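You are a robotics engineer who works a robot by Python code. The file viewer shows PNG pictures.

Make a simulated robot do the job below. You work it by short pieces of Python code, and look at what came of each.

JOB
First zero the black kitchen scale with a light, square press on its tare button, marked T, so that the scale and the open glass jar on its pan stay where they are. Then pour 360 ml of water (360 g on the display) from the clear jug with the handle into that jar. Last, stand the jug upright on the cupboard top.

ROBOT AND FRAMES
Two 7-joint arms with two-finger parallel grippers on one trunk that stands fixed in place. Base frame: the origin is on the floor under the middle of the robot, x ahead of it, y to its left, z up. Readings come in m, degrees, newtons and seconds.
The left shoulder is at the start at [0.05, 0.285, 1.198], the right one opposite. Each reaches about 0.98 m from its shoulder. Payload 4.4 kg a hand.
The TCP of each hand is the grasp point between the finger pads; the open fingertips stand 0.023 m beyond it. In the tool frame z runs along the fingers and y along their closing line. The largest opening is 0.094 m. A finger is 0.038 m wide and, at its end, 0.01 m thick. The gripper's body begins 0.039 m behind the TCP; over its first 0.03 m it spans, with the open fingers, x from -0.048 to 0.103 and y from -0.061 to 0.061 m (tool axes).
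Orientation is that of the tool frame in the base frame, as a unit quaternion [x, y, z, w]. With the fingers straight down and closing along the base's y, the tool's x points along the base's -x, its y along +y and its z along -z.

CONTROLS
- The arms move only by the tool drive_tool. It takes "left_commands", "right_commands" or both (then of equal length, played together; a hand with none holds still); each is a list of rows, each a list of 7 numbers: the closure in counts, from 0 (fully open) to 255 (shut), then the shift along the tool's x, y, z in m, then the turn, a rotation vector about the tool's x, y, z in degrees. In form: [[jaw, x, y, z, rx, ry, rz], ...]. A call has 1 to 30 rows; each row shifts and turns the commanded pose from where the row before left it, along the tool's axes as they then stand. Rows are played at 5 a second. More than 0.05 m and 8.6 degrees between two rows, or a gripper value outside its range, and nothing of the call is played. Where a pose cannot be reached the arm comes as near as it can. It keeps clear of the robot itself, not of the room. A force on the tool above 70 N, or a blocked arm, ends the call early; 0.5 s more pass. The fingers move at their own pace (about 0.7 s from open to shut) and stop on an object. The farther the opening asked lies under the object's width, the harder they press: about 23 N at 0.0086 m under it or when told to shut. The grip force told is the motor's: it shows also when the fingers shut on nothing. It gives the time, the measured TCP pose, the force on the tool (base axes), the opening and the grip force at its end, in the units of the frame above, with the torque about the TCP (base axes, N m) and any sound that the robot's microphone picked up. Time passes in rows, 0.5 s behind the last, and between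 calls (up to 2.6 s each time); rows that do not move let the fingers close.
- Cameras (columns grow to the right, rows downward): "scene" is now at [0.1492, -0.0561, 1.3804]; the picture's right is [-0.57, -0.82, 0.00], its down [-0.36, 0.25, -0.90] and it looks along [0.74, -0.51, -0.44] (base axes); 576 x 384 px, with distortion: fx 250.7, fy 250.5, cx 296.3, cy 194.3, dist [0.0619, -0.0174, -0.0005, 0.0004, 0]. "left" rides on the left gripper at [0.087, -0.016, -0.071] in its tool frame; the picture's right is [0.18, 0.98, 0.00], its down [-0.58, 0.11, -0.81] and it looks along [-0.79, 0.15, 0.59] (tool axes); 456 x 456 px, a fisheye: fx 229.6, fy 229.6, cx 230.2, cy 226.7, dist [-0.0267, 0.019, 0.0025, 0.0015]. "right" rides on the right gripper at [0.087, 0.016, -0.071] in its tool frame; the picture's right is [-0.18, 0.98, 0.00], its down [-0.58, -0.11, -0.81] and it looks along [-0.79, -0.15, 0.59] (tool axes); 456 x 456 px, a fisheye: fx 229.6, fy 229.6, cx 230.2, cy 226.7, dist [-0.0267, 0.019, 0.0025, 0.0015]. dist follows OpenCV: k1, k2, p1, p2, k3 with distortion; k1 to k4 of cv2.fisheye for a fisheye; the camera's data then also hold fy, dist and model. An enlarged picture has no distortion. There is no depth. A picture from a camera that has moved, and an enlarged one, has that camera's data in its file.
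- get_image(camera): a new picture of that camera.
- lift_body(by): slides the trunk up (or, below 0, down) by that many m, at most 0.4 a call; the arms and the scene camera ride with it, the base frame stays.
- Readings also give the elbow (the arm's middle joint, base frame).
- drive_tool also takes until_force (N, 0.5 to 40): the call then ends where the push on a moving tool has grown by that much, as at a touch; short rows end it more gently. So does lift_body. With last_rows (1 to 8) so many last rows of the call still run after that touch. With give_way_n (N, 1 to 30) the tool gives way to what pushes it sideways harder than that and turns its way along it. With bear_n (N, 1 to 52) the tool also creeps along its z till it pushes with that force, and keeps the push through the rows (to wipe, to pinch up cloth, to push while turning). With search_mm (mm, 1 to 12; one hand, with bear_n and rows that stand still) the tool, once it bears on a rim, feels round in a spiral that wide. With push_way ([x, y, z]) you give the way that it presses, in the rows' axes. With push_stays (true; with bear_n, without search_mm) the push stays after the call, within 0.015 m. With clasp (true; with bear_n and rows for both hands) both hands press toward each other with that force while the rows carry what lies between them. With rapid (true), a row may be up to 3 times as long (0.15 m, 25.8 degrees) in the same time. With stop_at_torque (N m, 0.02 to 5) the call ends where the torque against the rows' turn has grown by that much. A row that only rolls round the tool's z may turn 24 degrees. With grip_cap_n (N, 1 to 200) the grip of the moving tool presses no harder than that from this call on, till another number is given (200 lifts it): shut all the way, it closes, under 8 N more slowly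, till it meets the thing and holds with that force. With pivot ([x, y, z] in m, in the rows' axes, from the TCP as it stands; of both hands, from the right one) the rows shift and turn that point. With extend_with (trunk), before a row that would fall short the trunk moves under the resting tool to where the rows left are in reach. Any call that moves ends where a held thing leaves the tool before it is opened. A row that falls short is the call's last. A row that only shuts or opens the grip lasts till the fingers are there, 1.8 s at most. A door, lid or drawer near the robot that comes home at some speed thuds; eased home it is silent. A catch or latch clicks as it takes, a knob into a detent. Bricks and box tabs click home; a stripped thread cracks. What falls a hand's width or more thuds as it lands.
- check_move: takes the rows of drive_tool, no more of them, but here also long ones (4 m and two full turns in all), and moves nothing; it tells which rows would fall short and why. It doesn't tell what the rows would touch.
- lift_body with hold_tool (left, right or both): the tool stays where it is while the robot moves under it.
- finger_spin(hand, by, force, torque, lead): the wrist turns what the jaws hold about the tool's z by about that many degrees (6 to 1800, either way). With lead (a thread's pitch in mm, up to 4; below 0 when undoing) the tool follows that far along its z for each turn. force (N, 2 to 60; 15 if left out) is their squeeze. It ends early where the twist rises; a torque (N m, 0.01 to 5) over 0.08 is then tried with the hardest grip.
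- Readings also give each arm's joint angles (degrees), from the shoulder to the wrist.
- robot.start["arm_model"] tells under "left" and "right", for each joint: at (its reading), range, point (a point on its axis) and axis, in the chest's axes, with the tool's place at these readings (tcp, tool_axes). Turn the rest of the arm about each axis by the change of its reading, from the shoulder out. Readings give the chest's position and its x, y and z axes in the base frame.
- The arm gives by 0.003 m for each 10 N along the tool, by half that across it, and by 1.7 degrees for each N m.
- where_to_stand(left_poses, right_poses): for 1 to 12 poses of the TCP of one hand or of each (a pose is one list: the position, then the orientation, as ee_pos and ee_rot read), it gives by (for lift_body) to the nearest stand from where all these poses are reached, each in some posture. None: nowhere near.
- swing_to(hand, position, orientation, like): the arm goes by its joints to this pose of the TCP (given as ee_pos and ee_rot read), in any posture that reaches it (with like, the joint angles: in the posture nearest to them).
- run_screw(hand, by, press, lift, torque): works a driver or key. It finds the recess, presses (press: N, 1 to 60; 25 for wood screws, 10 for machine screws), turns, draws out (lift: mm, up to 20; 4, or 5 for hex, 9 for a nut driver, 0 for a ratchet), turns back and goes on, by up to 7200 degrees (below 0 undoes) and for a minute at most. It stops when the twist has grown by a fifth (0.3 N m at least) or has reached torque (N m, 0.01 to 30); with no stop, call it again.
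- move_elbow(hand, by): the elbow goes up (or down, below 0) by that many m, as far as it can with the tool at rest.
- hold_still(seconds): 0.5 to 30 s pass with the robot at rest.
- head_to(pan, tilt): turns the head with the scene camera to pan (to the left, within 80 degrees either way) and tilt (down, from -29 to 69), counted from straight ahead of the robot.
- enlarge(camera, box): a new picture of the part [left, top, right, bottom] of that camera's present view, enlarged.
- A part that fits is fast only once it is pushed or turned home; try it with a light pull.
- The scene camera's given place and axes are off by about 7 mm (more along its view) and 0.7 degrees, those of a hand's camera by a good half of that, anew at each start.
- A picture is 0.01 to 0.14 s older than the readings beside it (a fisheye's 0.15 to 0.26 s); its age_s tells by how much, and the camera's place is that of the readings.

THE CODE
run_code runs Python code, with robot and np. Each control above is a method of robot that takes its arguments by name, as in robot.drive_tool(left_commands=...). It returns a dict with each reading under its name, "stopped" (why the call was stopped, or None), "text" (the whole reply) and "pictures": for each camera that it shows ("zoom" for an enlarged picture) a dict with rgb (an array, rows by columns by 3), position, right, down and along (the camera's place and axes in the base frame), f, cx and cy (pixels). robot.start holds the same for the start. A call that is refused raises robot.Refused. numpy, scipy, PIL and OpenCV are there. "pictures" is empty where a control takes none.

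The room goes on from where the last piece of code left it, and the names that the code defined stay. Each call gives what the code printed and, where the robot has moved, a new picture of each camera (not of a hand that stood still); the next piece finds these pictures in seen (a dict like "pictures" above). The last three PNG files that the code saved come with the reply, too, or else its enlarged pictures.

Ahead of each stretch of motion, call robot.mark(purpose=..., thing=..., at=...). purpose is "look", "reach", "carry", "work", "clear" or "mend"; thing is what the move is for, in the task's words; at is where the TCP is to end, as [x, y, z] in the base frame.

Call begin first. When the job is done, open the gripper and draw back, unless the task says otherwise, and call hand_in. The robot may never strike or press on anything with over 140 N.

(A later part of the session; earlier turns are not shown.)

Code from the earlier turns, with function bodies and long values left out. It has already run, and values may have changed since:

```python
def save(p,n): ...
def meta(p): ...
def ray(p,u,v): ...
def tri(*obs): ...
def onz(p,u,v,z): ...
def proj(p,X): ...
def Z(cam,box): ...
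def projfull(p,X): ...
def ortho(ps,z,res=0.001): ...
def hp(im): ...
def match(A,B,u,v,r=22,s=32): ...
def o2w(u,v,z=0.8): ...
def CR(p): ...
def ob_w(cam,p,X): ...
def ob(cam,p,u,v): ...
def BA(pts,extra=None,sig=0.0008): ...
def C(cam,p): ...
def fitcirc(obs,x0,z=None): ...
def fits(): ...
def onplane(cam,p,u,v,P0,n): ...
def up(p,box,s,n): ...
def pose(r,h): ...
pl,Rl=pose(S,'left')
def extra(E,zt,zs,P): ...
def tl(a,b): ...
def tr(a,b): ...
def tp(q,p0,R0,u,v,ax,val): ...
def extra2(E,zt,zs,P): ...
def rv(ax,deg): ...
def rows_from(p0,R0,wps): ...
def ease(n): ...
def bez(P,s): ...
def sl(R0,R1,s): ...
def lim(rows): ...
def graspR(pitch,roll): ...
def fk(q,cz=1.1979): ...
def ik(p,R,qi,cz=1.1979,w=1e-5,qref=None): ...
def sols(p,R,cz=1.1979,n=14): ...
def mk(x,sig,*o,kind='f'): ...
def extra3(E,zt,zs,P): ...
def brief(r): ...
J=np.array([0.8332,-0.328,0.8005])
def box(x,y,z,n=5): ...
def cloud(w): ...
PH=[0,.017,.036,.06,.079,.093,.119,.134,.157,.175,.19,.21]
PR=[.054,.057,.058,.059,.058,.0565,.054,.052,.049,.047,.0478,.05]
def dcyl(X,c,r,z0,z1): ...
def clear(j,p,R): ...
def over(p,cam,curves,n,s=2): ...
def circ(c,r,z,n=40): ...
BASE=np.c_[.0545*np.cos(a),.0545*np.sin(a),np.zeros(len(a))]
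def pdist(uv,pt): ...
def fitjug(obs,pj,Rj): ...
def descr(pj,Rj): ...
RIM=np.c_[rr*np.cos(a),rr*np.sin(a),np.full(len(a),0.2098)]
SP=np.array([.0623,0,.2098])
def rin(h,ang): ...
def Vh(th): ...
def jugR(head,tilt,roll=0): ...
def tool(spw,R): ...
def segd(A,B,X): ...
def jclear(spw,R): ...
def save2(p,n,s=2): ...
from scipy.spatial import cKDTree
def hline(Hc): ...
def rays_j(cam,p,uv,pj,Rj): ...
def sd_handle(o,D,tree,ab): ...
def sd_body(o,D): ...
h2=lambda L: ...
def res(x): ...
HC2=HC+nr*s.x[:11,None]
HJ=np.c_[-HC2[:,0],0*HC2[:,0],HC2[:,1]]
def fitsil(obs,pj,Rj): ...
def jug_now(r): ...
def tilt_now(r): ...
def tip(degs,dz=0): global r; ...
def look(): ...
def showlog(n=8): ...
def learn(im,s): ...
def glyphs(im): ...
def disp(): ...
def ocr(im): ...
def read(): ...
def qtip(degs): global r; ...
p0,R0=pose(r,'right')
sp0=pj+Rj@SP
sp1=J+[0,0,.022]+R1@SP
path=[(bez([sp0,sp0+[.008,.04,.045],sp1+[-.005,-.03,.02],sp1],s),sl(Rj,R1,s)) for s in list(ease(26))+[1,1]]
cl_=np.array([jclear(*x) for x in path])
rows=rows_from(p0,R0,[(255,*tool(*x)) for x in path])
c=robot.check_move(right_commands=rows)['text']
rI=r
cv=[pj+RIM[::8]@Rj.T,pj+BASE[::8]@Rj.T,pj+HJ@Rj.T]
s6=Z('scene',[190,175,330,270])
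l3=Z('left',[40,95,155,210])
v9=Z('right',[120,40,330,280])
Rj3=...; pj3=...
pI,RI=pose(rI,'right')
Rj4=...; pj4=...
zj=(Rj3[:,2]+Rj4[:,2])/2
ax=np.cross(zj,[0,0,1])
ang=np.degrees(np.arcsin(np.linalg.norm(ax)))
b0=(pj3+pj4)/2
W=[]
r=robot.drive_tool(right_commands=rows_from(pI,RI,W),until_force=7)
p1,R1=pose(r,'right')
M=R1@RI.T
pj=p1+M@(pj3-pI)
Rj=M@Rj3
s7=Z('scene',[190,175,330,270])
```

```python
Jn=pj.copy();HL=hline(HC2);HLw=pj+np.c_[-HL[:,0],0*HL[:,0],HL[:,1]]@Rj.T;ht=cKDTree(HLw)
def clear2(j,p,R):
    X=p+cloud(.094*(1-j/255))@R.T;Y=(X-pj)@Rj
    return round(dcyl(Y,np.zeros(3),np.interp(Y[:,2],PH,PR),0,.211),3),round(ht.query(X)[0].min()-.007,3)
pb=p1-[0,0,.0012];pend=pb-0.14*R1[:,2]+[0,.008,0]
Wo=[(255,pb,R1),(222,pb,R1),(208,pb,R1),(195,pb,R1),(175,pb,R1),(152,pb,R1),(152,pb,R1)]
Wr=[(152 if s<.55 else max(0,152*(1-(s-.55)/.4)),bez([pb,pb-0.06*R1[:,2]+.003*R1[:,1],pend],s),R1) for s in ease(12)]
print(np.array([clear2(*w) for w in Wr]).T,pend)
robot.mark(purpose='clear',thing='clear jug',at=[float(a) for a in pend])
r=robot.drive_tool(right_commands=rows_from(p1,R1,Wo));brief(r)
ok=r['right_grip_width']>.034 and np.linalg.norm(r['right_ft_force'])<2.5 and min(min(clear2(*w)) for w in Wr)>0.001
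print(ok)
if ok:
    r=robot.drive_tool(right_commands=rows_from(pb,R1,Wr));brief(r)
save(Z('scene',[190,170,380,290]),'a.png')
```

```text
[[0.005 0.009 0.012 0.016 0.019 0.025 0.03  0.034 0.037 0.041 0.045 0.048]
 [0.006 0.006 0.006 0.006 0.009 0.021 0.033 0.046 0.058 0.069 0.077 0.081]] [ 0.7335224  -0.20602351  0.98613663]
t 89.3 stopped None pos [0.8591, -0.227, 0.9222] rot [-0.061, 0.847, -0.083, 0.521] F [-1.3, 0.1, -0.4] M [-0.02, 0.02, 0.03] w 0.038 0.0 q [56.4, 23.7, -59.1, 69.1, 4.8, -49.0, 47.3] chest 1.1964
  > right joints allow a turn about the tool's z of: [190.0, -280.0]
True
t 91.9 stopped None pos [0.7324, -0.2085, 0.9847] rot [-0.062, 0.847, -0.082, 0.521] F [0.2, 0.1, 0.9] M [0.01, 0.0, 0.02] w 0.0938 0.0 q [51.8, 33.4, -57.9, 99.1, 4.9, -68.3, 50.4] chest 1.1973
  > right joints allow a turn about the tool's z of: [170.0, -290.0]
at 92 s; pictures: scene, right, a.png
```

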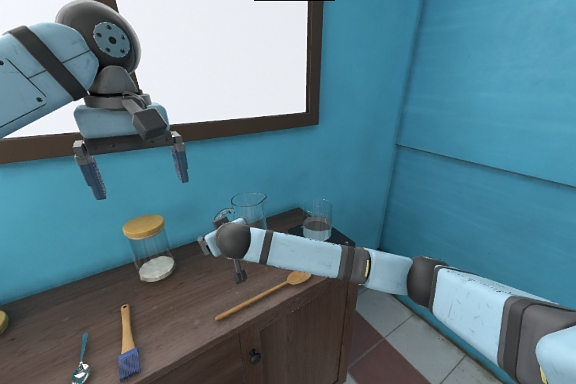

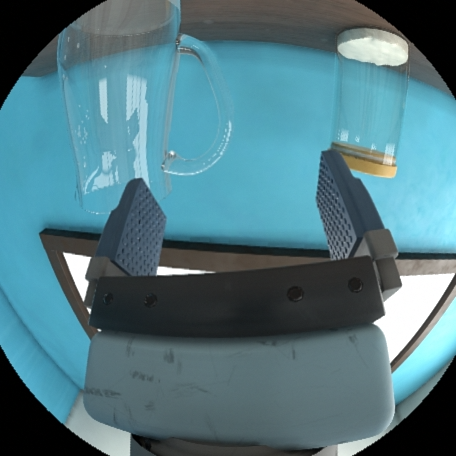

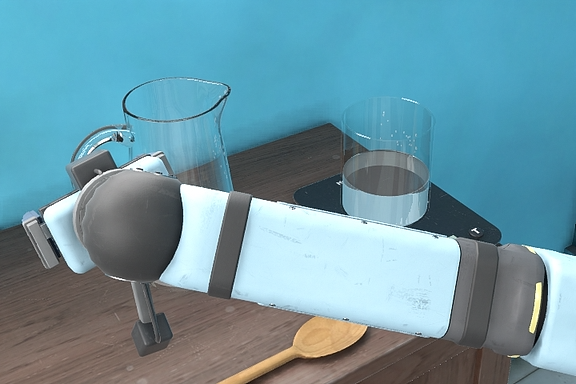

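```python
p0,R0=pose(r,'right');pe=np.array([.62,-.36,1.16]);Re=sl(R0,graspR(15,-10),.7)
W=[(0,bez([p0,p0+[-.09,-.02,.05],pe],s),sl(R0,Re,s)) for s in ease(11)]
LC=np.array(r['left_ee_pos'])+cloud(.094)@Rl.T
dl=min(segd(p,p-.162*R[:,2],LC) for j,p,R in W);print(dl,np.array([clear(*w) for w in W]).min(0))
rows=rows_from(p0,R0,W);c=robot.check_move(right_commands=rows)['text'];print(c,lim(rows));assert 'every row' in c and dl>.1
robot.mark(purpose='clear',thing='clear jug',at=[float(a) for a in pe])
r=robot.drive_tool(right_commands=rows);brief(r)
save2(Z('scene',[195,175,380,298]),'a.png');save(Z('scene',[270,180,380,270]),'b.png');save(Z('left',[0,70,150,220]),'c.png')
```

```text
0.15512600861145534 [0.235 0.05  0.089]
every row is in reach (np.float64(0.0372), np.float64(1.62))
t 94.5 stopped None pos [0.6205, -0.3605, 1.1618] rot [0.008, 0.812, -0.122, 0.57] F [0.6, 0.8, 0.2] M [0.02, 0.01, -0.04] w 0.0938 0.2 q [53.2, 56.4, -43.3, 123.5, 16.3, -79.7, 50.3] chest 1.1977
  > right joints allow a turn about the tool's z of: [200.0, -250.0]
at 95 s; pictures: scene, right, a.png, b.png, c.png
```

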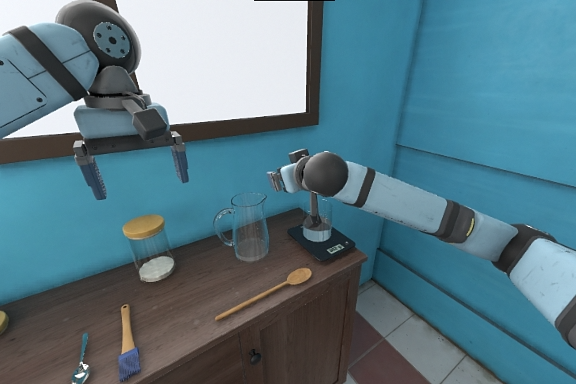

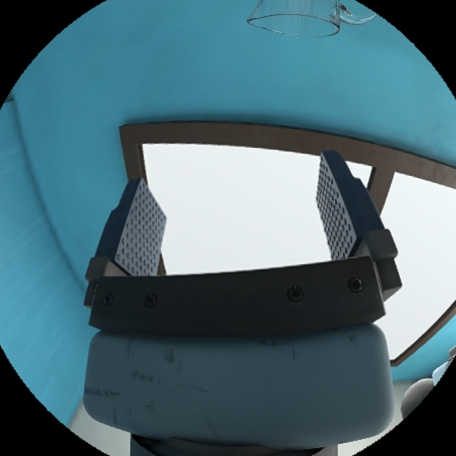

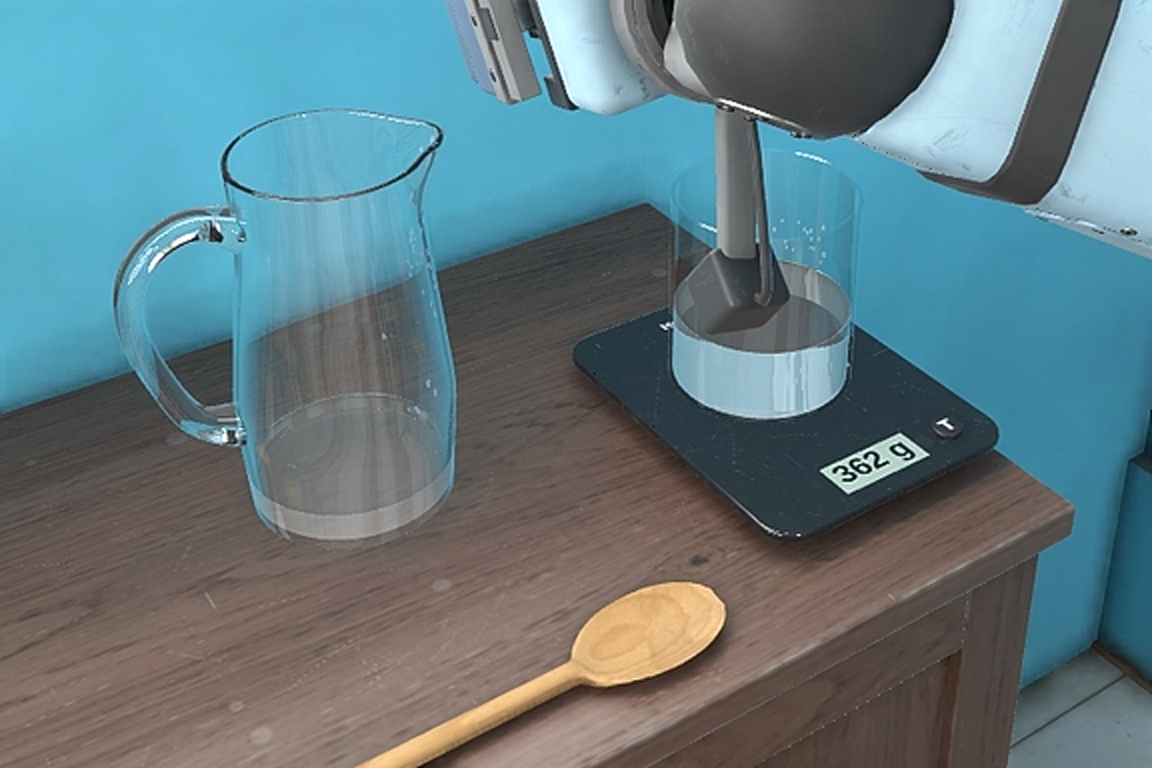

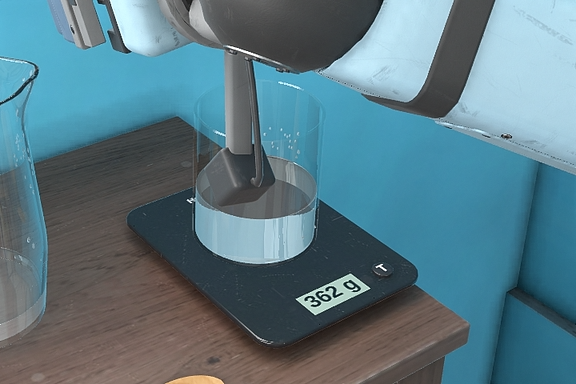

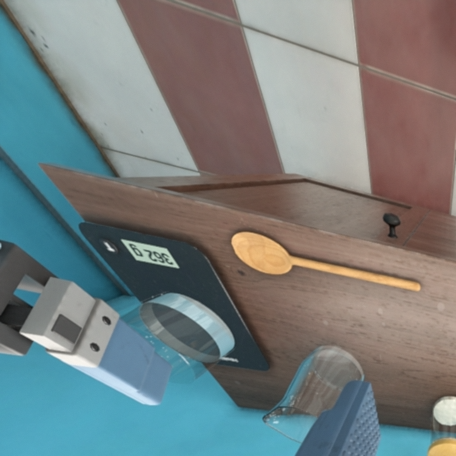

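Request:
hand_in()

```text
Handed in.
```

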